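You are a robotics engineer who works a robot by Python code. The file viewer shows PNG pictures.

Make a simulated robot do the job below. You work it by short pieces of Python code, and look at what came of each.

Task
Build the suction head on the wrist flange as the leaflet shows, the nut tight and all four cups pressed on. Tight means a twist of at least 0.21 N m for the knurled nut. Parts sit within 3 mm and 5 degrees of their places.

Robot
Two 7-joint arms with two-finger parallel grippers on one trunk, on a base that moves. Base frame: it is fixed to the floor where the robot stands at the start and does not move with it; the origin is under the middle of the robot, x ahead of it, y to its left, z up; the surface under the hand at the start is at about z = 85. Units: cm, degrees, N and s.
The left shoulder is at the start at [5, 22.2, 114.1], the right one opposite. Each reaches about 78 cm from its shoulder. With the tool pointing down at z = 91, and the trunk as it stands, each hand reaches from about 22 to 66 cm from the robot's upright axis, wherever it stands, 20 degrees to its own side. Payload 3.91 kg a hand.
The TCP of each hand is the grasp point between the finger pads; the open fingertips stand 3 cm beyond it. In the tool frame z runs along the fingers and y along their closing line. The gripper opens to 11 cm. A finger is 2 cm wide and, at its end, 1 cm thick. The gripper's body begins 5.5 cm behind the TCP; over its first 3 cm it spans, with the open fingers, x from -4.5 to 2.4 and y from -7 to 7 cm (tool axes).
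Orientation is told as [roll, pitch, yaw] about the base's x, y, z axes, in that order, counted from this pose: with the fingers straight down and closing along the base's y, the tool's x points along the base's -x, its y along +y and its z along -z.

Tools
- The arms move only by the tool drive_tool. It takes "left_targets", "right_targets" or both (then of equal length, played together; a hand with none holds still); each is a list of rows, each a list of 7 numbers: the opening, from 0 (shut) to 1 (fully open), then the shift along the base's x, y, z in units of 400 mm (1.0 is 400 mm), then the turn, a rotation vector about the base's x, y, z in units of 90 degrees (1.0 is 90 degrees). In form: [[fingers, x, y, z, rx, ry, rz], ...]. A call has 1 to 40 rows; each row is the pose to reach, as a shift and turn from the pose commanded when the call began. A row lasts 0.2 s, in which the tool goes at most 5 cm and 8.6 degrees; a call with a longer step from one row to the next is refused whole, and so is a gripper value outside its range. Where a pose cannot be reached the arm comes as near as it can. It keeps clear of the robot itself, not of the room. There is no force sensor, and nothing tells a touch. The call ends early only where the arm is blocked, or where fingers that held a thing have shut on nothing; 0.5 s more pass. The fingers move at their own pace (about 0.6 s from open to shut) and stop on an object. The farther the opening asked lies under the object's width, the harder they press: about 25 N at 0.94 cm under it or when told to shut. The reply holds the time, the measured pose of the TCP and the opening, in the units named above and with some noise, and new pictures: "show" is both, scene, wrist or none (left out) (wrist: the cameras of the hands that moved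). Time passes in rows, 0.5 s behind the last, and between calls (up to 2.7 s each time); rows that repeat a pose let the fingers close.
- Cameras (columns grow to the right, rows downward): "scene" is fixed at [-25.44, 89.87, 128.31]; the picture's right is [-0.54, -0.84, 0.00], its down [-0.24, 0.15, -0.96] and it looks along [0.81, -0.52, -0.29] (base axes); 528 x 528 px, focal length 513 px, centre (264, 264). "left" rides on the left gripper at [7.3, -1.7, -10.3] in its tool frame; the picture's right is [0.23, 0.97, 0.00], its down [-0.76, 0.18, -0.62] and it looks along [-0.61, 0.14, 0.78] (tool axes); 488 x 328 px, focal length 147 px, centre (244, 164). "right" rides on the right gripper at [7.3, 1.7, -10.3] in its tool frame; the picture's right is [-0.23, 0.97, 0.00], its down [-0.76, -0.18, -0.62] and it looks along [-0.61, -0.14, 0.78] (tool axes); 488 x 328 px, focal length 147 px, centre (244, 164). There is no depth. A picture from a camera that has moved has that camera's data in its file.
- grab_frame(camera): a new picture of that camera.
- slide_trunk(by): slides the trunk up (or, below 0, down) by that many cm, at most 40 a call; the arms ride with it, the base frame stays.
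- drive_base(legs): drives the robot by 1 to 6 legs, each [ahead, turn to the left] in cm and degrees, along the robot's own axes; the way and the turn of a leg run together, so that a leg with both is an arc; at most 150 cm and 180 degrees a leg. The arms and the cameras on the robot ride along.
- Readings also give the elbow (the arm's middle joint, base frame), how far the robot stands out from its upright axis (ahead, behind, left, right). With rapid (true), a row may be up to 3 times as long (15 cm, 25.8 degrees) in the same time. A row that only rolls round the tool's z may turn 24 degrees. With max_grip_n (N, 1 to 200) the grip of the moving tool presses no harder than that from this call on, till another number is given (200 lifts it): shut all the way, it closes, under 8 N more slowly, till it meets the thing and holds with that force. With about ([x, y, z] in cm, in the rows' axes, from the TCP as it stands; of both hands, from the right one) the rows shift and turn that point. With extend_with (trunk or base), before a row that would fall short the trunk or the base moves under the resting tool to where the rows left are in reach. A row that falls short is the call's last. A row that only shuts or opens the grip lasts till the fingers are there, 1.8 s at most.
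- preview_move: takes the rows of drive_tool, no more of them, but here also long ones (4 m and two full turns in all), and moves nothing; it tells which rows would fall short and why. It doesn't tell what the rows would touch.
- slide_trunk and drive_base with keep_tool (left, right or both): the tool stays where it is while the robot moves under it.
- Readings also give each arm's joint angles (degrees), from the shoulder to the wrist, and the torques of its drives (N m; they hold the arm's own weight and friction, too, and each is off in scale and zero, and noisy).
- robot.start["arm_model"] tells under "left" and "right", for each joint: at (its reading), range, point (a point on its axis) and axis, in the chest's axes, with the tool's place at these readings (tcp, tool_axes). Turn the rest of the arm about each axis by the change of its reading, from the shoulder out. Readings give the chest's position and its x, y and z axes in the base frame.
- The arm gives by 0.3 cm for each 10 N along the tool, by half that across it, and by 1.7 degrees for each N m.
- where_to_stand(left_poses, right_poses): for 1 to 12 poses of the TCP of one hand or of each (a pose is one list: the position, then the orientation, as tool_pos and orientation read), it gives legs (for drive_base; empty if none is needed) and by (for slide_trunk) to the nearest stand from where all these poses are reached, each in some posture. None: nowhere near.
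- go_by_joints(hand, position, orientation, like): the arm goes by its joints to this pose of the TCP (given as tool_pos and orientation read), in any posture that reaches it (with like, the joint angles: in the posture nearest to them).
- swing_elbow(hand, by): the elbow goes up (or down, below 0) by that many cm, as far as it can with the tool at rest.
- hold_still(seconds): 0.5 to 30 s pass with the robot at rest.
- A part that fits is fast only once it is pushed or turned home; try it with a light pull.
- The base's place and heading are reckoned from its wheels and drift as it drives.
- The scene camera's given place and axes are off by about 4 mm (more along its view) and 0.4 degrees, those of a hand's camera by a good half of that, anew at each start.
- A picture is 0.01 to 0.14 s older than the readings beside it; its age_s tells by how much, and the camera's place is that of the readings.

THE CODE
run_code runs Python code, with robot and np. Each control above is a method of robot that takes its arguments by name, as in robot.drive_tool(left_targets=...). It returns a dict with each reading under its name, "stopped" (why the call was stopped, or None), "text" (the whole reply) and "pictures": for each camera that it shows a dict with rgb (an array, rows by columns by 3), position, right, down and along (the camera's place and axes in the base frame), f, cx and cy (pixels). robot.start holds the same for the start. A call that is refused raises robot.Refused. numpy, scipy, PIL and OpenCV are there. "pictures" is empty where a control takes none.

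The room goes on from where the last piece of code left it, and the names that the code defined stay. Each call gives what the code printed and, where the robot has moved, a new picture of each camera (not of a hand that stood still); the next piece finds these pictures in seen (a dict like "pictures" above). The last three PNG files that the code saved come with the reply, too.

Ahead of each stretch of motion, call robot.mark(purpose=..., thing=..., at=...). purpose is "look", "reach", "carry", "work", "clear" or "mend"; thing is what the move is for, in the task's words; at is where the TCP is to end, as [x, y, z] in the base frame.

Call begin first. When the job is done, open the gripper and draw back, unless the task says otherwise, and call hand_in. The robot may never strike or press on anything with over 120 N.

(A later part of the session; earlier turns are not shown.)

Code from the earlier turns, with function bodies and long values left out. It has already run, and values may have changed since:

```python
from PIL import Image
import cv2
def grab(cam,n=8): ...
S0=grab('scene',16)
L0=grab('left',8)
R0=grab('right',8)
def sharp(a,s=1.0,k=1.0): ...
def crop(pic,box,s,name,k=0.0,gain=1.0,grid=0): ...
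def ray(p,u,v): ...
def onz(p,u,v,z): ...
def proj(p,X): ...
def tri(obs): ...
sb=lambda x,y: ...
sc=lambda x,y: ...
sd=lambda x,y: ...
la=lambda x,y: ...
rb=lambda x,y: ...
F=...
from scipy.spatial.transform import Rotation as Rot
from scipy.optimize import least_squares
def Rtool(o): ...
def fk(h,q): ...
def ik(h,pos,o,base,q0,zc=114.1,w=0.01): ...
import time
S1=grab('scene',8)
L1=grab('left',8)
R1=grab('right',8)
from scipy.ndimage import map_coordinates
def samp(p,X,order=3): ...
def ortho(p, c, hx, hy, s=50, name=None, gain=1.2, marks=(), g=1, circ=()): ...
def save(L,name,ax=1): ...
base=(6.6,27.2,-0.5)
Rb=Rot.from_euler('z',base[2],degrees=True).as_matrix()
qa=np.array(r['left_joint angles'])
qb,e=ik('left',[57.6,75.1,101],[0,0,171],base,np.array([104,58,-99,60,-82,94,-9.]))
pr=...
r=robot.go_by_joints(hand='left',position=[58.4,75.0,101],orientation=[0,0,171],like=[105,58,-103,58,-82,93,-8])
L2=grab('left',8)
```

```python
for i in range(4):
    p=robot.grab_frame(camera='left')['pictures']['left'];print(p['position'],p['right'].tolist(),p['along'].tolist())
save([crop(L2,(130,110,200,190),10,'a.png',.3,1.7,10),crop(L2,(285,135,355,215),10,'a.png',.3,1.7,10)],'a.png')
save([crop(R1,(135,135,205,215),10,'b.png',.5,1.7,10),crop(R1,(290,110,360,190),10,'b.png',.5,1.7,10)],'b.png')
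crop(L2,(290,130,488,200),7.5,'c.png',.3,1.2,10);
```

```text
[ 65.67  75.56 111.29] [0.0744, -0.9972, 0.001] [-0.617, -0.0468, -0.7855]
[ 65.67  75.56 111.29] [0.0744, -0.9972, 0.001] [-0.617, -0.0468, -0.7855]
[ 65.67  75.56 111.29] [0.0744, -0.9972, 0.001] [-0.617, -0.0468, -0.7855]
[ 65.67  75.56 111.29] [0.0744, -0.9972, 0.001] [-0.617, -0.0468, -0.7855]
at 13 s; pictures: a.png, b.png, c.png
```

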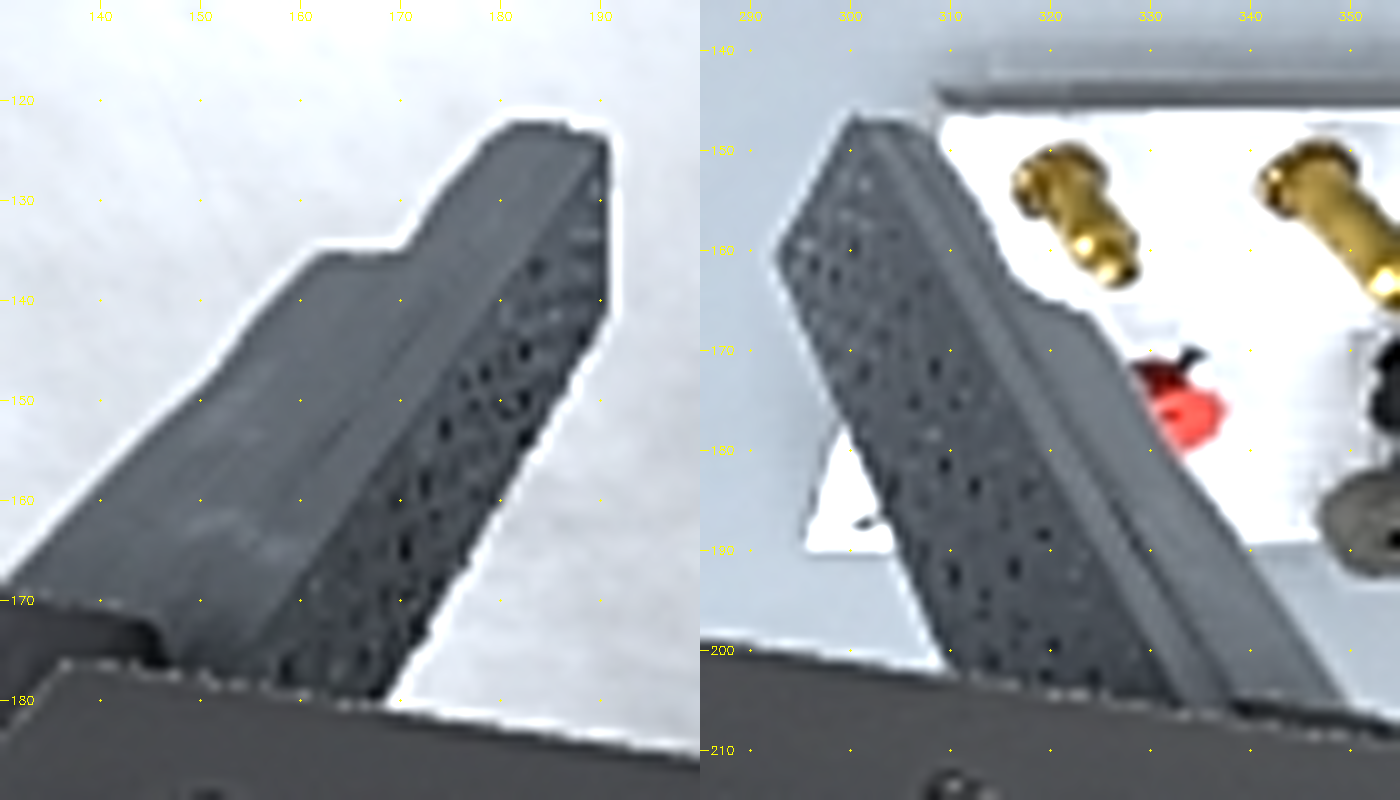

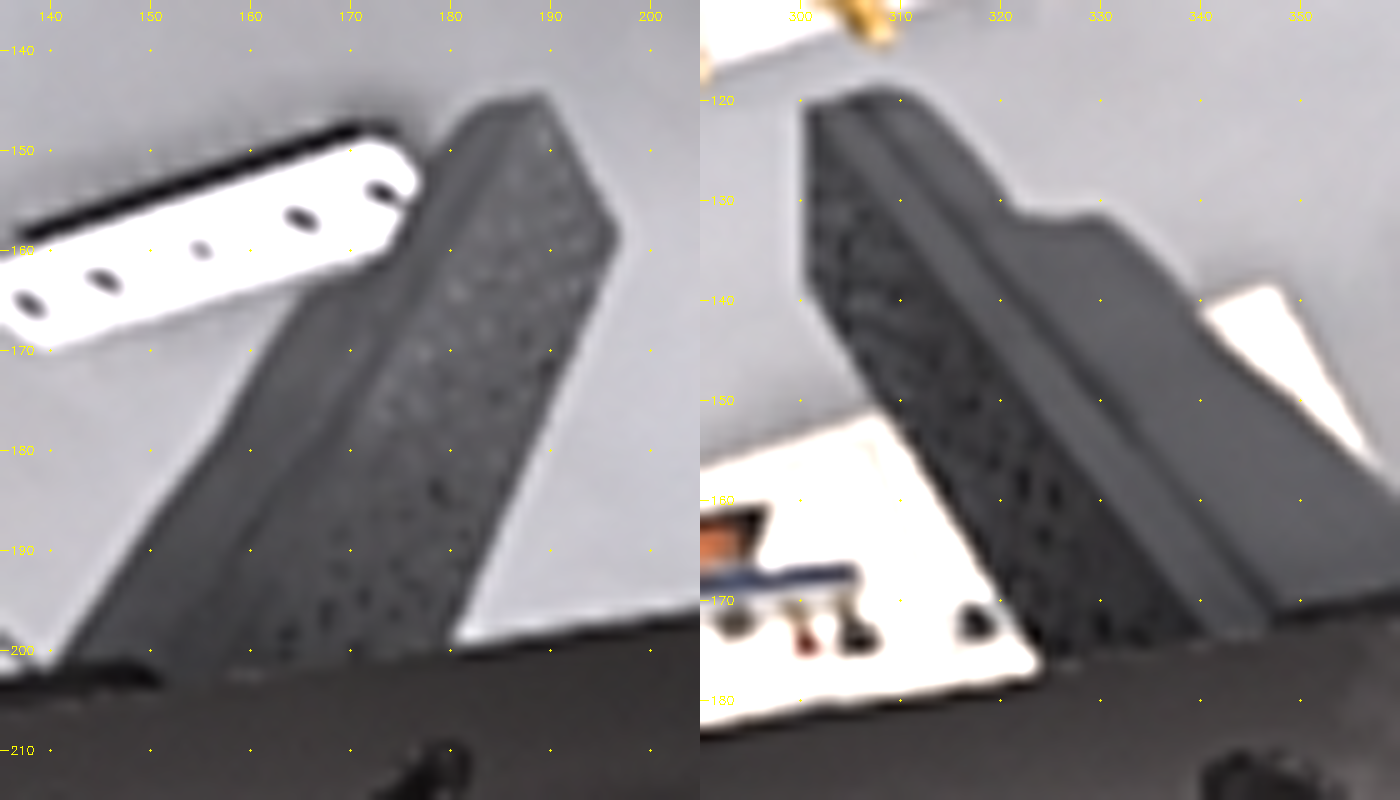

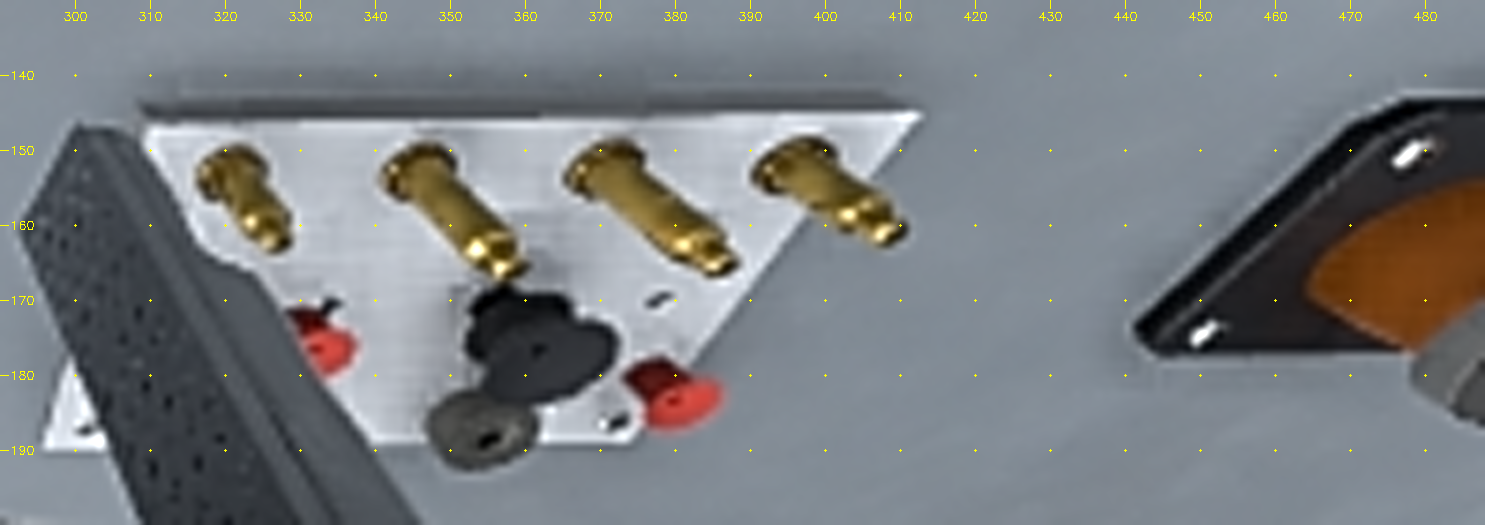

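```python
def camR(p):
    M=np.stack([p['right'],p['down'],p['along']],1);u,s,vt=np.linalg.svd(M);return u@vt
def mount(p,pos,o):
    Rt=Rtool(o);return Rt.T@(p['position']-pos),Rt.T@camR(p)
ms=[mount(L0,robot.start['left_tool_pos'],robot.start['left_orientation']),mount(L1,[31.37,59.2,121.36],[0,-.1,-.4]),mount(L2,r['left_tool_pos'],r['left_orientation'])]
mr=[mount(R0,robot.start['right_tool_pos'],robot.start['right_orientation']),mount(R1,[40.15,33.42,121.5],[.1,0,-.6])]
for m in ms+mr: print(m[0],Rot.from_matrix(m[1]).as_euler('xyz',degrees=True))
MT={h:(np.mean([m[0] for m in L],0),Rot.from_matrix([m[1] for m in L]).mean().as_matrix()) for h,L in (('left',ms),('right',mr))}
def mkcam(t,R,f=146.9,cx=244,cy=164,**k): return dict(position=t,right=R[:,0],down=R[:,1],along=R[:,2],f=f,cx=cx,cy=cy,**k)
FT={'left':[((1,-5.5),(190.8,123.5)),((-1,-5.5),(190.9,141.2)),((1,5.5),(300.3,146.4)),((-1,5.5),(292.4,160.8))],
    'right':[((1,-5.5),(189.4,143.9)),((-1,-5.5),(197.1,158.5)),((1,5.5),(300.4,120.4)),((-1,5.5),(300.3,138.4))]}
for h in FT:
    c=mkcam(*MT[h])
    for (x,y),uv in FT[h]: print(h,x,y,proj(c,[x,y,3])-uv,onz(c,*uv,3))
def blob(p,c,rad,ch=2,sign=-1):
    c=np.array(c,float)
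    for it in range(5):
        g=np.linspace(-rad,rad,41);X=np.stack(np.broadcast_arrays(c[0]+g[:,None],c[1]+g[None,:],c[2]),-1)
        a=samp(p,X)[...,ch]*sign;rr=np.hypot(g[:,None],g[None,:])
        bg=np.median(a[(rr>.8*rad)&(rr<rad)]);pk=a[rr<rad].max()
        w=np.clip((a-bg)/(pk-bg),.25,.65)-.25;w*=rr<rad
        c[:2]=(X[...,:2]*w[...,None]).sum((0,1))/w.sum()
    return c
V={'L0':L0,'R0':R0,'S':S0,'L1':L1,'R1':R1,'L2':L2}
OBS=[]
nm={id(S0):'S',id(L0):'L0',id(R0):'R0'}
for k,o in F.items():
    sg=0.35 if k.startswith(('tray','pl','red','nut','wash','blk')) else 0.7
    for p,u,v in o: OBS.append((nm[id(p)],k,u,v,sg))
hs={'b1':8,'b2':4.5,'bp':2,'bc':0,'b4':-4.5,'b5':-8}
for vn,c in (('L1',(59.6,75.05)),('R1',(59.15,74.7)),('L2',(58.95,74.18))):
    for k,d in hs.items():
        X=blob(V[vn],[c[0]+d*.988,c[1]-d*.153,86.6],.95);OBS.append((vn,k,*proj(V[vn],X),.2 if vn=='L2' else .3))
        if vn=='L2':print(k,X)
oa=lambda vn,k,x,y,s=.4:OBS.append((vn,k,*proj(V[vn],[55-y/30,62-(x%720)/30,85.6]),s))
oa('L1','tray_c1',627,432);oa('L1','tray_c2',32,492);oa('L1','tray_s1',593,399);oa('L1','tray_s2',64,445);oa('L1','washer',223,398);oa('L1','nut',438,373,.6);oa('L1','red2',217,274,.6);oa('L1','red1',599,313,.6)
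oa('R1','tray_c1',1358,450);oa('R1','tray_c2',758,505);oa('R1','tray_c3',1321,33);oa('R1','tray_s1',1318,415);oa('R1','tray_s2',788,465);oa('R1','washer',937,420);oa('R1','nut',1145,398,.6);oa('R1','red2',922,298,.6);oa('R1','red1',1302,338,.6)
oc=lambda k,x,y,s=.4:OBS.append(('L2',k,290+x/7.5,130+y/7.5,s))
oc('tray_c3',926,113);oc('tray_c2',42,450);oc('tray_c1',630,442);oc('tray_s1',613,422,.6);oc('red1',682,402,.6);oc('nut',490,436,.6);oc('tray_p',657,300,.6);oc('fl_s3',1412,152,.8);oc('fl_s1',1206,331,.8);oc('blk1',549,360,.6)
OBS.append(('S','b5',*sd(355,553)[1:],.7))
CAL={'left':np.zeros(6),'right':np.zeros(6),'scene':np.zeros(6),'drift':np.zeros(3),'fin':np.array([1.,3.])}
VN={}
def corr(p,h,cal=None,vn=None,old=False):
    cal=cal or CAL;R=camR(p);m=cal[h]
    t=p['position']+R@m[:3];R=R@Rot.from_rotvec(np.radians(m[3:])).as_matrix()
    if vn is not None:
        Rt=camR(p)@MT[h][1].T;tcp=p['position']-Rt@MT[h][0]
        D=Rot.from_rotvec(np.radians(vn[3:])).as_matrix();t=tcp+vn[:3]+D@(t-tcp);R=D@R
    if old or h=='scene':
        d=cal['drift'];D=Rot.from_euler('z',d[2],degrees=True).as_matrix();o=np.array([50,40,0]);t=D@(t-o)+o+[d[0],d[1],0];R=D@R
    q=dict(p);q.update(position=t,right=R[:,0],down=R[:,1],along=R[:,2]);return q
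hand=lambda vn:{'L':'left','R':'right','S':'scene'}[vn[0]]
def C(vn): return corr(V[vn],hand(vn),CAL,VN.get(vn),vn in('L0','R0'))
def TC(h): return corr(mkcam(*MT[h]),h)
PT={}
EXTRA=[]
def BA(show=True):
    names=sorted({o[1] for o in OBS if sum(q[1]==o[1] for q in OBS)>1});ix={k:i for i,k in enumerate(names)}
    vs=sorted({o[0] for o in OBS});hv=[v for v in vs if v[0]!='S']
    P0=[PT[k] if k in PT else tri([(C(o[0]),o[2],o[3]) for o in OBS if o[1]==k])[0] for k in names]
    ob={v:np.array([(ix[o[1]],o[2],o[3],o[4]) for o in OBS if o[0]==v and o[1] in ix]) for v in vs}
    x0=np.r_[CAL['left'],CAL['right'],CAL['scene'],CAL['drift'],CAL['fin'],np.concatenate([VN.get(v,np.zeros(6)) for v in hv]),np.ravel(P0)]
    def un(x):
        return dict(left=x[:6],right=x[6:12],scene=x[12:18],drift=x[18:21],fin=x[21:23]),{v:x[23+6*i:29+6*i] for i,v in enumerate(hv)},x[23+6*len(hv):].reshape(-1,3)
    cache={}
    def f(x):
        cal,vn,P=un(x);res=[]
        for v in vs:
            if not len(ob[v]):continue
            key=(v,cal[hand(v)].tobytes(),cal['drift'].tobytes(),vn[v].tobytes() if v in vn else 0)
            if key not in cache: cache[key]=corr(V[v],hand(v),cal,vn.get(v),v in('L0','R0'))
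            o=ob[v];res.append(((proj(cache[key],P[o[:,0].astype(int)])-o[:,1:3])/o[:,3:4]).ravel())
        for h in FT:
            key=(h,cal[h].tobytes())
            if key not in cache: cache[key]=corr(mkcam(*MT[h]),h,cal)
            res.append(((proj(cache[key],[[a*cal['fin'][0],b,cal['fin'][1]] for (a,b),_ in FT[h]])-[uv for _,uv in FT[h]])/.3).ravel())
            res.append(cal[h]/[.2,.2,.25,.25,.25,.25])
        res+=[cal['scene']/[.4,.4,.7,.4,.4,.4],cal['drift']/2,(cal['fin']-[1,3])/[.05,.05]]
        for v in hv: res.append(vn[v]/[.03,.03,.03,.07,.07,.07])
        Pd={k:P[i] for k,i in ix.items()}
        for e in EXTRA: res.append(np.atleast_1d(e(Pd)))
        return np.concatenate(res)
    s=least_squares(f,x0,loss='soft_l1',f_scale=1.5,max_nfev=25)
    cal,vn,P=un(s.x);CAL.update(cal);VN.update(vn);PT.update({k:P[i] for k,i in ix.items()})
    sdv=np.sqrt(np.diag(np.linalg.inv(s.jac.T@s.jac)));a,b,c=un(sdv)
    print('rms',np.sqrt(np.mean(s.fun**2)))
    for k in cal: print(k,cal[k],a[k])
    if show:
        for k in names:
            if show is True or k.startswith(show): print(k,PT[k],c[ix[k]].round(2),' '.join('%s%s'%(o[0],(proj(C(o[0]),PT[k])-o[2:4]).round(1)) for o in OBS if o[1]==k))
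t0=time.time();BA();print(time.time()-t0)
```

```text
[  7.353  -1.707 -10.3  ] [-38.634  -0.097  76.833]
[  7.199  -1.83  -10.353] [-38.548  -0.008  76.867]
[  7.069  -1.688 -10.235] [-38.424   0.012  76.834]
[  7.252   1.75  -10.413] [-38.493   0.011 103.039]
[  7.279   1.802 -10.347] [-38.594  -0.08  103.058]
left 1 -5.5 [-1.366 -5.03 ] [ 0.527 -5.373  3.   ]
left -1 -5.5 [-1.51 -3.94] [-1.43  -5.348  3.   ]
left 1 5.5 [-1.696 -4.296] [0.563 5.909 3.   ]
left -1 5.5 [-1.911 -3.435] [-1.398  5.914  3.   ]
right 1 -5.5 [ 0.184 -1.804] [ 0.805 -5.616  3.   ]
right -1 -5.5 [ 0.503 -1.231] [-1.147 -5.627  3.   ]
right 1 5.5 [-2.41 -1.5 ] [0.8   5.721 3.   ]
right -1 5.5 [-2.256 -0.869] [-1.154  5.724  3.   ]
b1 [66.996 72.989 86.6  ]
b2 [63.468 73.507 86.6  ]
bp [60.927 73.871 86.6  ]
bc [58.958 74.165 86.6  ]
b4 [54.437 74.846 86.6  ]
b5 [50.895 75.356 86.6  ]
rms 0.5446520800029283
left [-0.065 -0.227 -0.234  0.025 -0.343  0.069] [0.033 0.108 0.135 0.121 0.08  0.094]
right [-0.075 -0.063  0.12  -0.206 -0.046  0.011] [0.033 0.106 0.132 0.135 0.102 0.089]
scene [ 0.254 -0.152  0.362  0.147 -0.464  0.075] [0.231 0.29  0.197 0.171 0.131 0.143]
drift [-0.642  0.365  0.371] [0.091 0.099 0.139]
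fin [0.957 2.702] [0.012 0.165]
b1 [67.328 73.161 86.7  ] [0.05 0.05 0.24] S[-0.1  0.1] R0[ 0.2 -0.3] L1[-0. -0.] R1[ 0.2 -0.2] L2[ 0.1 -0. ]
b2 [63.811 73.692 86.697] [0.04 0.05 0.23] S[0.  0.1] R0[ 0.3 -0.5] L1[0. 0.] R1[ 0.1 -0.1] L2[ 0. -0.]
b4 [54.783 75.077 86.684] [0.06 0.05 0.21] S[-0.1  0.1] R0[ 0.  -0.1] L1[-0.3  0. ] R1[-0.   0.1] L2[-0.1  0. ]
b5 [51.248 75.602 86.685] [0.06 0.05 0.21] L1[-0.2 -0.1] R1[-0.   0.1] L2[-0.1  0. ] S[0. 0.]
bc [59.31  74.372 86.71 ] [0.05 0.05 0.22] S[-0.1  0.1] R0[ 0.2 -0.4] L1[-0.1  0. ] R1[-0.   0.1] L2[-0.  0.]
blk1 [45.921 48.61  88.389] [0.08 0.07 0.2 ] S[0.  0.1] L0[0.  0.3] R0[-0.1  0. ] L2[0.  0.4]
blk2 [45.082 58.507 88.41 ] [0.09 0.07 0.2 ] S[0.1 0.1] R0[0.2 0.3]
bp [61.27  74.07  86.687] [0.05 0.05 0.23] S[ 0.  -0.2] R0[ 0.  -0.5] L1[ 0.  -0.1] R1[-0.   0.1] L2[-0. -0.]
fl_s1 [46.7   26.512 86.027] [0.15 0.14 0.23] S[0.2 0.1] L0[-0.  0.] R0[ 0.2 -0.2] L2[ 0.3 -0.2]
fl_s2 [47.382 19.806 85.955] [0.22 0.17 0.28] S[0.1 0.1] L0[-0.   0.1] R0[-0.1  0.1]
fl_s3 [53.169 27.105 86.041] [0.15 0.17 0.24] S[ 0.1 -0.1] L0[ 0.2 -0.2] L2[ 0.1 -0.1]
nut [41.604 47.203 87.229] [0.08 0.07 0.2 ] S[0.1 0.3] L0[-0.1  0.2] R0[0.2 0.2] L1[-0.2 -0. ] R1[-0.1  0.1] L2[0.2 0.2]
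pin [50.115 21.665 91.072] [0.36 0.27 0.32] S[ 0.1 -0. ] L0[-0.   0.1]
pl1 [57.161  2.121 87.159] [0.25 0.18 0.28] S[ 0. -0.] R0[-0.1  0. ]
pl2 [57.501 -1.439 87.121] [0.27 0.19 0.29] S[-0.1  0. ] L0[-0.2  0.2] R0[-0.1 -0.2]
pl3 [58.009 -6.074 87.   ] [0.29 0.21 0.3 ] S[0.1 0.1] L0[0. 0.] R0[0.  0.1]
pl4 [ 58.295 -10.588  87.116] [0.31 0.24 0.32] S[-0.1  0. ] L0[-0.2  0. ] R0[-0.1 -0.1]
pl5 [ 58.504 -14.068  87.237] [0.33 0.27 0.33] S[-0.2 -0. ] L0[-0.1 -0.2] R0[-0.1 -0. ]
red1 [43.529 42.091 87.191] [0.08 0.07 0.2 ] S[0.  0.1] L0[0.1 0.1] R0[0. 0.] L1[0.1 0. ] R1[-0.4  0.1] L2[0.1 0.1]
red2 [44.762 54.277 87.209] [0.08 0.07 0.2 ] S[0.1 0.1] L0[0.1 0.3] R0[0.1 0.2] L1[-0.3 -0.2] R1[-0.4 -0.1]
st1 [51.874 44.114 89.696] [0.17 0.12 0.24] S[0.1 0.1] L0[-0.   0.3] R0[-0.   0.1]
st1b [51.959 44.104 86.622] [0.18 0.13 0.25] S[-0.3 -0.4] L0[ 0.  -0.4] R0[-0.4 -0.1]
st2 [51.376 49.066 90.905] [0.16 0.12 0.23] S[0.3 0.3] L0[0.4 0.8] R0[-0.   0.3]
st2b [51.487 49.122 86.661] [0.17 0.12 0.25] S[-0.3 -0.4] L0[ 0.  -0.3] R0[-0.4 -0.2]
st3 [50.993 54.023 90.881] [0.16 0.12 0.23] S[0.3 0.3] L0[0.3 0.7] R0[0.  0.4]
st3b [51.031 54.108 86.617] [0.16 0.12 0.24] S[-0.3 -0.4] L0[-0.2 -0.2] R0[-0.3 -0.3]
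st4 [50.491 58.99  89.703] [0.15 0.12 0.23] S[0.4 0.4] L0[0.2 1.1] R0[0.1 0.4]
st4b [50.571 59.115 86.646] [0.16 0.12 0.24] S[-0.3 -0.5] L0[-0.1 -0.4] R0[-0.3 -0.3]
stud_base [50.117 23.454 90.167] [0.35 0.27 0.32] S[ 0.1 -0.1] L0[-0.1  0. ]
stud_top [49.795 23.738 93.812] [0.36 0.26 0.3 ] S[0.3 0.1] L0[0.1 0.5]
tray_c1 [40.201 40.57  85.659] [0.08 0.07 0.2 ] S[-0. -0.] L0[-0.1 -0.3] R0[0.2 0.2] L1[-0.2 -0.1] R1[0.  0.1] L2[-0.  -0.1]
tray_c2 [38.361 60.432 85.663] [0.07 0.06 0.2 ] S[-0.  -0.1] L0[0.6 0.1] R0[-0.1 -0.4] L1[-0.2  0.2] R1[-0.2  0.1] L2[-0.  -0.2]
tray_c3 [53.595 41.75  86.452] [0.08 0.08 0.2 ] S[-0.  -0.4] L0[-0.4 -0. ] R0[-0.1 -0.2] R1[ 0.2 -0.3] L2[-0.1 -0.2]
tray_p [46.459 43.596 85.795] [0.09 0.08 0.2 ] S[-0.1  0.1] L0[ 0.1 -0.2] R0[ 0.1 -0. ] L2[ 1.  -0.1]
tray_s1 [41.29  41.869 85.761] [0.08 0.07 0.2 ] S[ 0.1 -0.1] L0[ 0.1 -0.1] R0[0. 0.] L1[0.3 0. ] R1[-0.1 -0.1] L2[ 0.2 -0.4]
tray_s2 [39.709 59.402 85.808] [0.07 0.06 0.2 ] S[-0.1 -0.1] R0[-0.  -0.1] L1[ 0.1 -0.3] R1[-0.1  0.2]
washer [40.932 54.163 86.77 ] [0.07 0.07 0.2 ] S[-0.1 -0.2] L0[ 0.1 -0. ] R0[-0.4  0.1] L1[-0.  -0.2] R1[ 0.4 -0.3]
1.311652660369873
at 13 s; pictures: none, as the robot has not moved
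```

```python
CMD={'left':np.array([58.4,75,101,171,11.]),'right':np.array([40.15,33.42,121.5,-.55,11.])}  # x,y,z,yaw,gap
LAST=r;LOG=[]
def path(h,wps,v=4.0,w=8.0,n=None,rnd=3.0):
    P=[CMD[h].copy()]
    for q in wps: P.append(np.array([P[-1][i] if (i>=len(q) or q[i] is None) else q[i] for i in range(5)],float))
    D=[P[0]]
    for i in range(1,len(P)-1):
        a,b,c=P[i-1],P[i],P[i+1];la_,lc=np.linalg.norm((a-b)[:3]),np.linalg.norm((c-b)[:3])
        A=b+(a-b)*min(.5,rnd/max(la_,1e-6));Cc=b+(c-b)*min(.5,rnd/max(lc,1e-6))
        D+=[(1-t)**2*A+2*t*(1-t)*b+t*t*Cc for t in np.linspace(0,1,9)]
    D=np.array(D+[P[-1]]);d=np.diff(D,axis=0)
    s=np.r_[0,np.cumsum(np.maximum.reduce([np.linalg.norm(d[:,:3],axis=1)/v,abs(d[:,3])/w,abs(d[:,4])/4])+1e-9)]
    N=n or int(np.ceil(s[-1]+(2 if s[-1]>2 else 1)))
    k=np.arange(N)+.5;vel=np.minimum(1,np.minimum(k,N-k)/2+.05);u=np.cumsum(vel)/vel.sum()*s[-1]
    return np.stack([np.interp(u,s,D[:,i]) for i in range(5)],1)
def play(quiet=False,**kw):
    global LAST
    a={};T={h:np.array(kw.pop(h),float) for h in ('left','right') if h in kw};N=max(len(t) for t in T.values())
    for h,t in T.items():
        t=np.r_[t,np.repeat(t[-1:],N-len(t),0)];c=CMD[h]
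        a[h+'_targets']=[[float(np.clip(q[4]/11,0,1)),*map(float,(q[:3]-c[:3])/40),0.,0.,float((q[3]-c[3])/90)] for q in t]
    r=robot.drive_tool(**a,**kw);LAST=r
    for h,t in T.items():
        CMD[h]=t[-1].copy();LOG.append((h,CMD[h].copy(),{k:v for k,v in r.items() if k!='pictures'}))
        if not quiet or r['stopped']: print(h,'cmd',CMD[h].round(2),'err',(np.array(r[h+'_tool_pos'])-CMD[h][:3]).round(2),'o',r[h+'_orientation'],'gap',r[h+'_finger_gap'],'tq',r[h+'_joint torques'],'q',r[h+'_joint angles'],'zc',r['chest position'][2])
    if r['stopped']: print(r['text']);raise RuntimeError('stopped: %s'%r['stopped'])
    return r
def go(h,*wps,v=4.0,w=8.0,n=None,rnd=3.0,**kw): return play(**{h:path(h,wps,v,w,n,rnd)},**kw)
def grip(h,g,**kw):
    q=CMD[h].copy();q[4]=g;return play(**{h:[q]},**kw)
MT['left']=(np.array([7.27,-1.72,-10.32]),MT['left'][1]);MT['right']=(np.array([7.27,1.72,-10.32]),MT['right'][1])
def fuse(p,h,pos,o):
    if 'raw' not in p: p['raw']=(p['position'].copy(),camR(p))
    t,R=p['raw'];Rt=Rot.from_matrix([Rtool(o),R@MT[h][1].T]).mean().as_matrix()
    dp=t-Rt@MT[h][0]-pos
    tcp=np.array(pos)+.2*dp;R2=Rt@MT[h][1]
    p.update(position=tcp+Rt@MT[h][0],right=R2[:,0],down=R2[:,1],along=R2[:,2],tcp=tcp,Rt=Rt)
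    print('cam-tcp',dp.round(2),Rot.from_matrix(R@MT[h][1].T@Rtool(o).T).as_rotvec(degrees=True).round(2))
def view(name,n=8):
    h=hand(name);p=grab(h,n)
    if h!='scene': fuse(p,h,LAST[h+'_tool_pos'],LAST[h+'_orientation']);p['gap']=LAST[h+'_finger_gap'];p['cmd']=CMD[h].copy()
    V[name]=p;return C(name)
fuse(L0,'left',robot.start['left_tool_pos'],robot.start['left_orientation']);fuse(R0,'right',robot.start['right_tool_pos'],robot.start['right_orientation'])
fuse(L1,'left',[31.37,59.2,121.36],[0,-.1,-.4]);fuse(R1,'right',[40.15,33.42,121.5],[.1,0,-.6]);fuse(L2,'left',r['left_tool_pos'],r['left_orientation'])
BA(('b1','b5','bc','pl'))
d=PT['b1']-PT['b5'];ang=np.degrees(np.arctan2(d[1],d[0]));g=PT['bc']-.6*d/np.linalg.norm(d);print(ang,g)
robot.mark(purpose="reach",thing="blue bar (left hand); the right hand goes to above the plate",at=[float(g[0]),float(g[1]),88.25])
pr_=path('right',[[57.9,-6.1,102,94.7,6]])
play(left=path('left',[[g[0],g[1],94,ang+180,7],[g[0],g[1],88.25,ang+180,5.6]],n=len(pr_)),right=pr_)
view('L3');view('R2')
grip('left',0)
view('L4')
save([ortho(C(n),[59.5,74.5,86.7],11,5,45) for n in('L3','L4')],'a.png')
ortho(C('R2'),[58,-6,87.1],5,11,50,'b.png');
```

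```text
cam-tcp [-0.07  0.01 -0.01] [-0.04 -0.11  0.01]
cam-tcp [0.01 0.04 0.09] [0.06 0.04 0.01]
cam-tcp [ 0.07 -0.11  0.03] [ 0.03 -0.01 -0.02]
cam-tcp [-0.    0.08  0.03] [-0.06 -0.04 -0.01]
cam-tcp [-0.19 -0.   -0.09] [-0.03 -0.11  0.01]
rms 0.4310266613100807
left [-0.075 -0.338  0.066  0.149 -0.438  0.094] [0.031 0.05  0.057 0.123 0.077 0.093]
right [ 0.026 -0.167  0.301 -0.058 -0.196  0.007] [0.034 0.049 0.057 0.129 0.104 0.089]
scene [ 0.258  0.054  0.55   0.063 -0.413 -0.004] [0.228 0.271 0.194 0.163 0.13  0.141]
drift [-0.684  0.552  0.464] [0.089 0.098 0.137]
fin [0.954 2.973] [0.012 0.053]
b1 [67.398 73.195 86.203] [0.05 0.05 0.17] S[0.  0.1] R0[-0.1  0. ] L1[-0.1  0.1] R1[ 0.1 -0.1] L2[ 0. -0.]
b5 [51.217 75.678 86.259] [0.06 0.05 0.14] L1[-0.1 -0.1] R1[0. 0.] L2[-0.  0.] S[-0.1 -0. ]
bc [59.311 74.432 86.242] [0.05 0.04 0.16] S[-0.1  0.1] R0[ 0.1 -0.2] L1[-0.1  0. ] R1[-0.   0.1] L2[-0.  0.]
pl1 [57.1    2.25  86.809] [0.24 0.18 0.22] S[-0. -0.] R0[-0. -0.]
pl2 [57.441 -1.307 86.776] [0.27 0.19 0.23] S[-0.1  0. ] L0[-0.2  0.2] R0[-0.  -0.3]
pl3 [57.958 -5.945 86.653] [0.29 0.21 0.25] S[0.1 0. ] L0[0. 0.] R0[0.1 0.1]
pl4 [ 58.242 -10.451  86.777] [0.31 0.24 0.26] S[-0.1  0. ] L0[-0.1  0. ] R0[ 0.  -0.1]
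pl5 [ 58.456 -13.932  86.9  ] [0.33 0.27 0.28] S[-0.1 -0. ] L0[-0.1 -0.2] R0[-0. -0.]
-8.724911074593477 [58.718 74.523 86.244]
left cmd [ 58.72  74.52  88.25 171.28   5.6 ] err [ 0.    0.02 -0.01] o [0.0, -0.1, 171.2] gap 5.58 tq [10.6, 0.6, 4.95, -0.41, 0.05, -0.05, 0.0] q [87.9, 55.4, -102.1, 55.7, -83.1, 78.0, -8.7] zc 114.09
right cmd [ 57.9  -6.1 102.   94.7   6. ] err [ 0.12 -0.07  0.05] o [0.0, -0.1, 94.8] gap 6.18 tq [13.24, -0.35, 6.3, -0.15, -0.01, 0.2, -0.04] q [97.5, 50.6, -88.6, 77.0, 93.0, -98.1, -68.6] zc 114.09
cam-tcp [ 0.03 -0.02  0.06] [ 0.   -0.08 -0.14]
cam-tcp [-0.12  0.11 -0.  ] [-0.09  0.04 -0.11]
left cmd [ 58.72  74.52  88.25 171.28   0.  ] err [ 0.01  0.03 -0.01] o [0.2, -0.2, 171.0] gap 3.99 tq [10.8, 0.55, 4.87, -0.13, 0.06, 0.1, -0.04] q [87.8, 55.4, -102.0, 55.6, -83.0, 78.1, -8.8] zc 114.09
cam-tcp [-0.03 -0.12  0.06] [-0.07 -0.1   0.13]
at 17 s; pictures: scene, right, left, a.png, b.png
```

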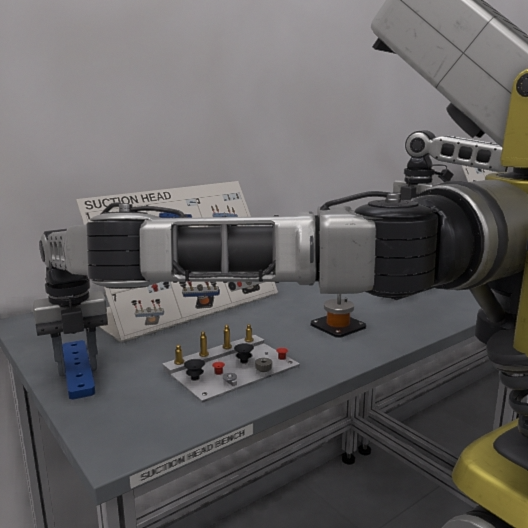

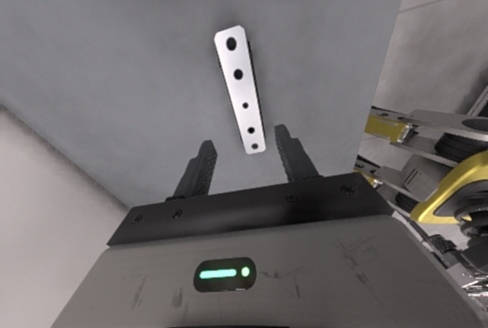

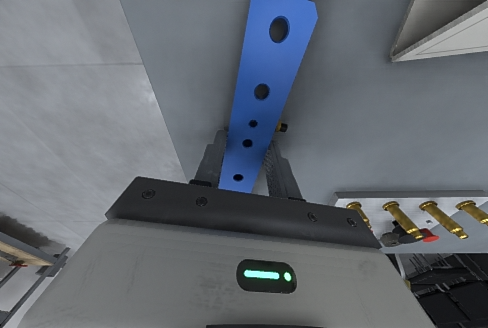

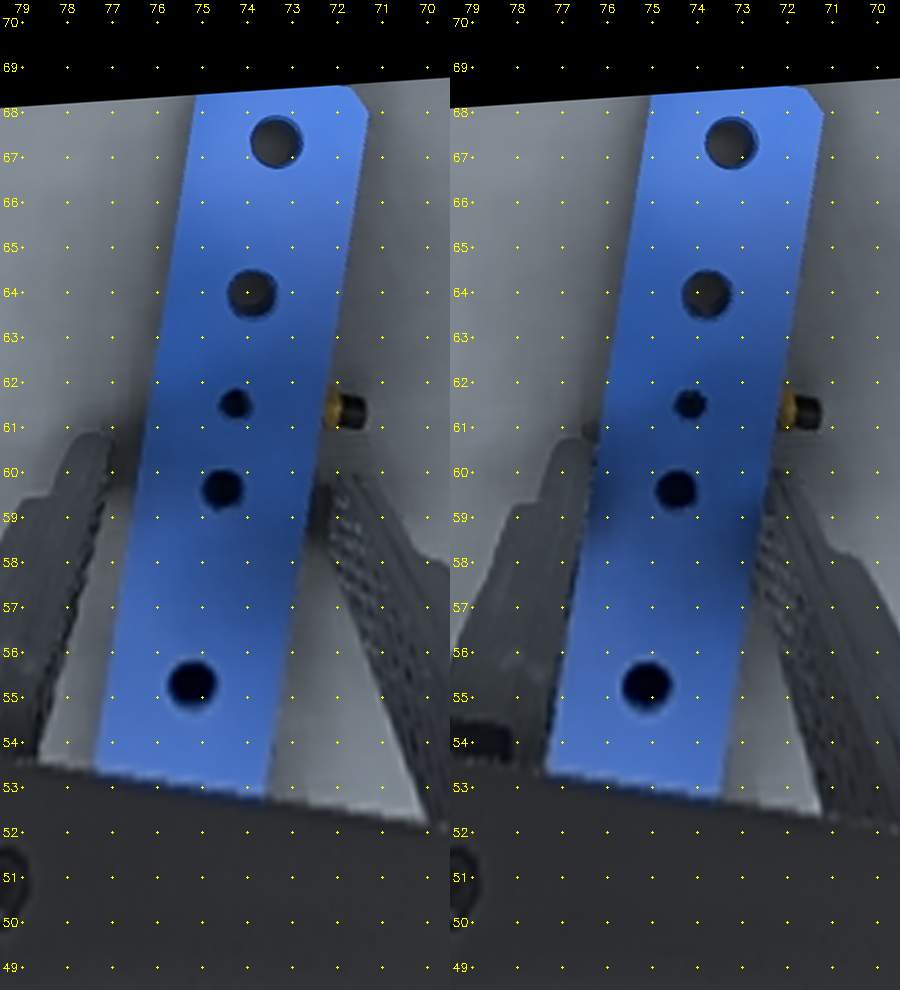

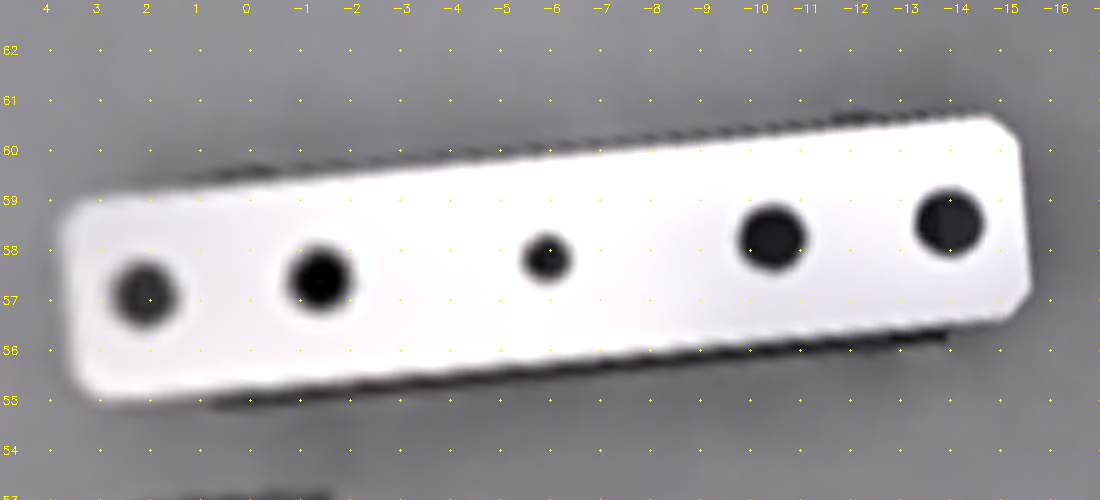

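```python
def circfit(p,c,r0,dr=.25,arc=(0,360),fixr=False,chw=None,sign=0,it=3):
    c=np.array(c,float);r=r0
    for _ in range(it):
        th=np.radians(np.linspace(*arc,60,endpoint=False));rr=r+np.linspace(-dr,dr,41)
        X=np.stack(np.broadcast_arrays(c[0]+np.cos(th)[:,None]*rr,c[1]+np.sin(th)[:,None]*rr,c[2]),-1)
        uv=proj(p,X)-.5;A=p['rgbf']
        a=np.stack([map_coordinates(A[...,k],[uv[...,1],uv[...,0]],order=3,prefilter=False,mode='nearest') for k in range(3)],-1)
        g=np.gradient(a,axis=1)
        g=np.linalg.norm(g,axis=2) if chw is None else (g@np.array(chw,float))
        if chw is not None: g=abs(g) if sign==0 else np.maximum(g*sign,0)
        im=g.argmax(1);w=np.clip(g-.7*g.max(1,keepdims=True),0,None)*(abs(np.arange(41)-im[:,None])<9)+1e-12
        re=(w*rr).sum(1)/w.sum(1);E=np.stack([c[0]+np.cos(th)*re,c[1]+np.sin(th)*re],1)
        s=least_squares(lambda x:np.hypot(*(E-x[:2]).T)-(r0 if fixr else x[2]),[c[0],c[1],r],loss='cauchy',f_scale=.02)
        c[:2]=s.x[:2];r=r0 if fixr else s.x[2]
    return c,r,np.median(abs(s.fun))
def setobs(vn,k,uv,s):
    OBS[:]=[o for o in OBS if not(o[0]==vn and o[1]==k)];OBS.append((vn,k,float(uv[0]),float(uv[1]),s))
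RAD={'b1':.6,'b2':.6,'bp':.38,'bc':.48,'b4':.6,'b5':.6,'pl1':.68,'pl2':.68,'pl3':.5,'pl4':.68,'pl5':.68}
for vn,ks in (('L2',hs),('L3',list(hs)[:5]),('R2',['pl%d'%i for i in range(1,6)])):
    for k in ks:
        c,rr,e=circfit(C(vn),PT[k],RAD[k],.3);setobs(vn,k,proj(C(vn),c),.12);print(vn,k,c,round(rr,3),round(e,3))
def rigid(P,ks,ds,sg=.01):
    X=np.array([P[k] for k in ks]);ds=np.array(ds,float);ds=ds-ds.mean();m=X.mean(0);u=ds@(X-m);u[2]=0;u/=np.linalg.norm(u)
    return ((X-m-ds[:,None]*u)/sg).ravel()
EXTRA[:]=[lambda P:rigid(P,list(hs),list(hs.values())),lambda P:rigid(P,['pl%d'%i for i in range(1,6)],[-8,-4.5,0,4.5,8])]
BA(False);BA(('b1','b2','b4','b5','bc','pl','tray','stud','fl'))
def TV(vn):
    q=TC(hand(vn));q['rgbf']=V[vn]['rgbf'];q['rgb']=V[vn]['rgb'];return q
zt=88.24-PT['bc'][2]
for k in list(hs)[:5]: print(k,*circfit(TV('L4'),[hs[k]+.6,0,zt],RAD[k],.3))
ortho(TV('L4'),[2,0,zt],8,4,60,'a.png')
view('S2');crop(V['S2'],(45,320,125,410),10,'b.png',.4,1.6,10);
```

```text
L2 b1 [67.397 73.196 86.203] 0.592 0.006
L2 b2 [63.844 73.747 86.211] 0.573 0.005
L2 bp [61.29  74.126 86.21 ] 0.353 0.007
L2 bc [59.316 74.442 86.242] 0.455 0.007
L2 b4 [54.769 75.151 86.236] 0.535 0.005
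L2 b5 [51.218 75.669 86.259] 0.52 0.004
L3 b1 [67.375 73.278 86.203] 0.609 0.006
L3 b2 [63.867 73.846 86.211] 0.563 0.01
L3 bp [61.315 74.215 86.21 ] 0.335 0.01
L3 bc [59.347 74.523 86.242] 0.462 0.009
L3 b4 [54.844 75.225 86.236] 0.538 0.011
R2 pl1 [57.088  2.276 86.809] 0.624 0.002
R2 pl2 [57.407 -1.253 86.776] 0.6 0.003
R2 pl3 [57.837 -5.811 86.653] 0.452 0.01
R2 pl4 [ 58.247 -10.415  86.777] 0.662 0.005
R2 pl5 [ 58.55  -13.995  86.9  ] 0.679 0.007
rms 0.7004497352230443
left [-0.092 -0.401  0.028 -0.14  -0.362  0.062] [0.032 0.046 0.059 0.092 0.078 0.079]
right [-0.03  -0.253  0.346 -0.384  0.02   0.097] [0.032 0.048 0.062 0.112 0.085 0.081]
scene [ 0.054  0.361  0.433  0.387 -0.38   0.097] [0.212 0.294 0.166 0.16  0.116 0.121]
drift [-0.725  0.461  0.373] [0.075 0.081 0.106]
fin [0.956 2.967] [0.013 0.055]
rms 0.7004497352230443
left [-0.092 -0.401  0.028 -0.14  -0.362  0.062] [0.032 0.046 0.059 0.092 0.078 0.079]
right [-0.03  -0.253  0.346 -0.384  0.02   0.097] [0.032 0.048 0.062 0.112 0.085 0.081]
scene [ 0.054  0.361  0.433  0.387 -0.38   0.097] [0.212 0.294 0.166 0.16  0.116 0.121]
drift [-0.725  0.461  0.373] [0.075 0.081 0.106]
fin [0.956 2.967] [0.013 0.055]
b1 [67.333 73.241 86.545] [0.04 0.04 0.1 ] S[-0.   0.4] R0[ 0.3 -0.6] L1[ 0.1 -0.2] R1[ 0.3 -0.6] L2[-0.   0.4] L3[-0. -0.]
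b2 [63.881 73.78  86.541] [0.04 0.04 0.1 ] S[-0.   0.1] R0[ 0.3 -0.7] L1[ 0.1 -0. ] R1[ 0.2 -0.2] L2[-0.  0.] L3[0.1 0.1]
b4 [54.961 75.13  86.544] [0.04 0.04 0.1 ] S[-0.1 -0.4] R0[-0.1  0.2] L1[-0.3  0.3] R1[-0.1  0.4] L2[ 0.  -0.2] L3[0. 0.]
b5 [51.497 75.653 86.546] [0.04 0.04 0.1 ] L1[-0.4  0.3] R1[-0.1  0.7] S[ 0.  -0.9] L2[-0.1 -0.4]
bc [59.418 74.447 86.542] [0.04 0.04 0.1 ] S[-0.1 -0. ] R0[ 0.1 -0.4] L1[-0.1  0.1] R1[0. 0.] L2[-0. -0.] L3[-0.  0.]
fl_s1 [46.766 26.604 85.834] [0.12 0.12 0.15] S[0.  0.3] L0[ 0. -0.] R0[ 0.2 -0.2] L2[ 0.4 -0. ]
fl_s2 [47.366 19.928 85.877] [0.19 0.15 0.2 ] S[0.1 0. ] L0[0.  0.1] R0[0. 0.]
fl_s3 [53.228 27.21  85.84 ] [0.13 0.16 0.16] S[-0.1  0.3] L0[ 0.3 -0.2] L2[0.3 0.1]
pl1 [57.052  2.146 87.204] [0.05 0.06 0.09] S[ 0.4 -0.2] R0[-0.4  0.1] R2[-0.1 -0.1]
pl2 [57.367 -1.34  87.203] [0.04 0.06 0.09] S[ 0.2 -0.2] L0[-0.7  0.1] R0[-0.3 -0.2] R2[-0.1 -0.1]
pl3 [57.774 -5.827 87.2  ] [0.04 0.06 0.09] S[ 0.3 -0.4] L0[-0.4  0.1] R0[-0.   0.1] R2[0. 0.]
pl4 [ 58.179 -10.31   87.202] [0.04 0.06 0.09] S[-0.4 -0.1] L0[-0.3  0.1] R0[-0.  -0.1] R2[0.1 0. ]
pl5 [ 58.491 -13.805  87.203] [0.05 0.06 0.09] S[-0.8  0.2] L0[ 0.1 -0. ] R0[0.  0.1] R2[0.  0.1]
stud_base [50.114 23.568 90.059] [0.34 0.26 0.25] S[0. 0.] L0[0. 0.]
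stud_top [49.798 23.846 93.692] [0.34 0.25 0.24] S[0.3 0.2] L0[0.2 0.5]
tray_c1 [40.3   40.645 85.445] [0.06 0.06 0.11] S[-0.1  0. ] L0[-0.  -0.3] R0[0.2 0.2] L1[-0.3 -0.2] R1[0.  0.1] L2[ 0.  -0.1]
tray_c2 [38.478 60.513 85.416] [0.06 0.06 0.11] S[ 0.  -0.2] L0[0.6 0.1] R0[-0.1 -0.4] L1[-0.2  0.1] R1[-0.2  0. ] L2[-0.1 -0.3]
tray_c3 [53.679 41.843 86.244] [0.07 0.06 0.1 ] S[-0.1 -0.1] L0[-0.3 -0.1] R0[-0.1 -0.2] R1[ 0.3 -0.4] L2[ 0.1 -0.1]
tray_p [46.551 43.667 85.602] [0.08 0.07 0.11] S[-0.1  0.1] L0[ 0.1 -0.2] R0[ 0.1 -0. ] L2[1.2 0.1]
tray_s1 [41.388 41.943 85.551] [0.06 0.06 0.11] S[ 0.  -0.1] L0[ 0.1 -0.1] R0[-0.   0.1] L1[0.2 0. ] R1[-0.1 -0.2] L2[ 0.3 -0.3]
tray_s2 [39.827 59.486 85.56 ] [0.06 0.06 0.11] S[-0.1 -0.1] R0[-0.  -0.1] L1[ 0.1 -0.3] R1[-0.   0.2]
b1 [ 8.725 -0.066  1.698] 0.5959784533790061 0.005902700670213368
b2 [ 5.261 -0.081  1.698] 0.5526406780362167 0.011278870368037153
bp [ 2.762 -0.05   1.698] 0.33109890011497745 0.00902905406849619
bc [ 0.793 -0.062  1.698] 0.4468152729316026 0.01140790664127167
b4 [-3.68  -0.032  1.698] 0.5362702883125191 0.011190998356162274
at 17 s; pictures: a.png, b.png
```

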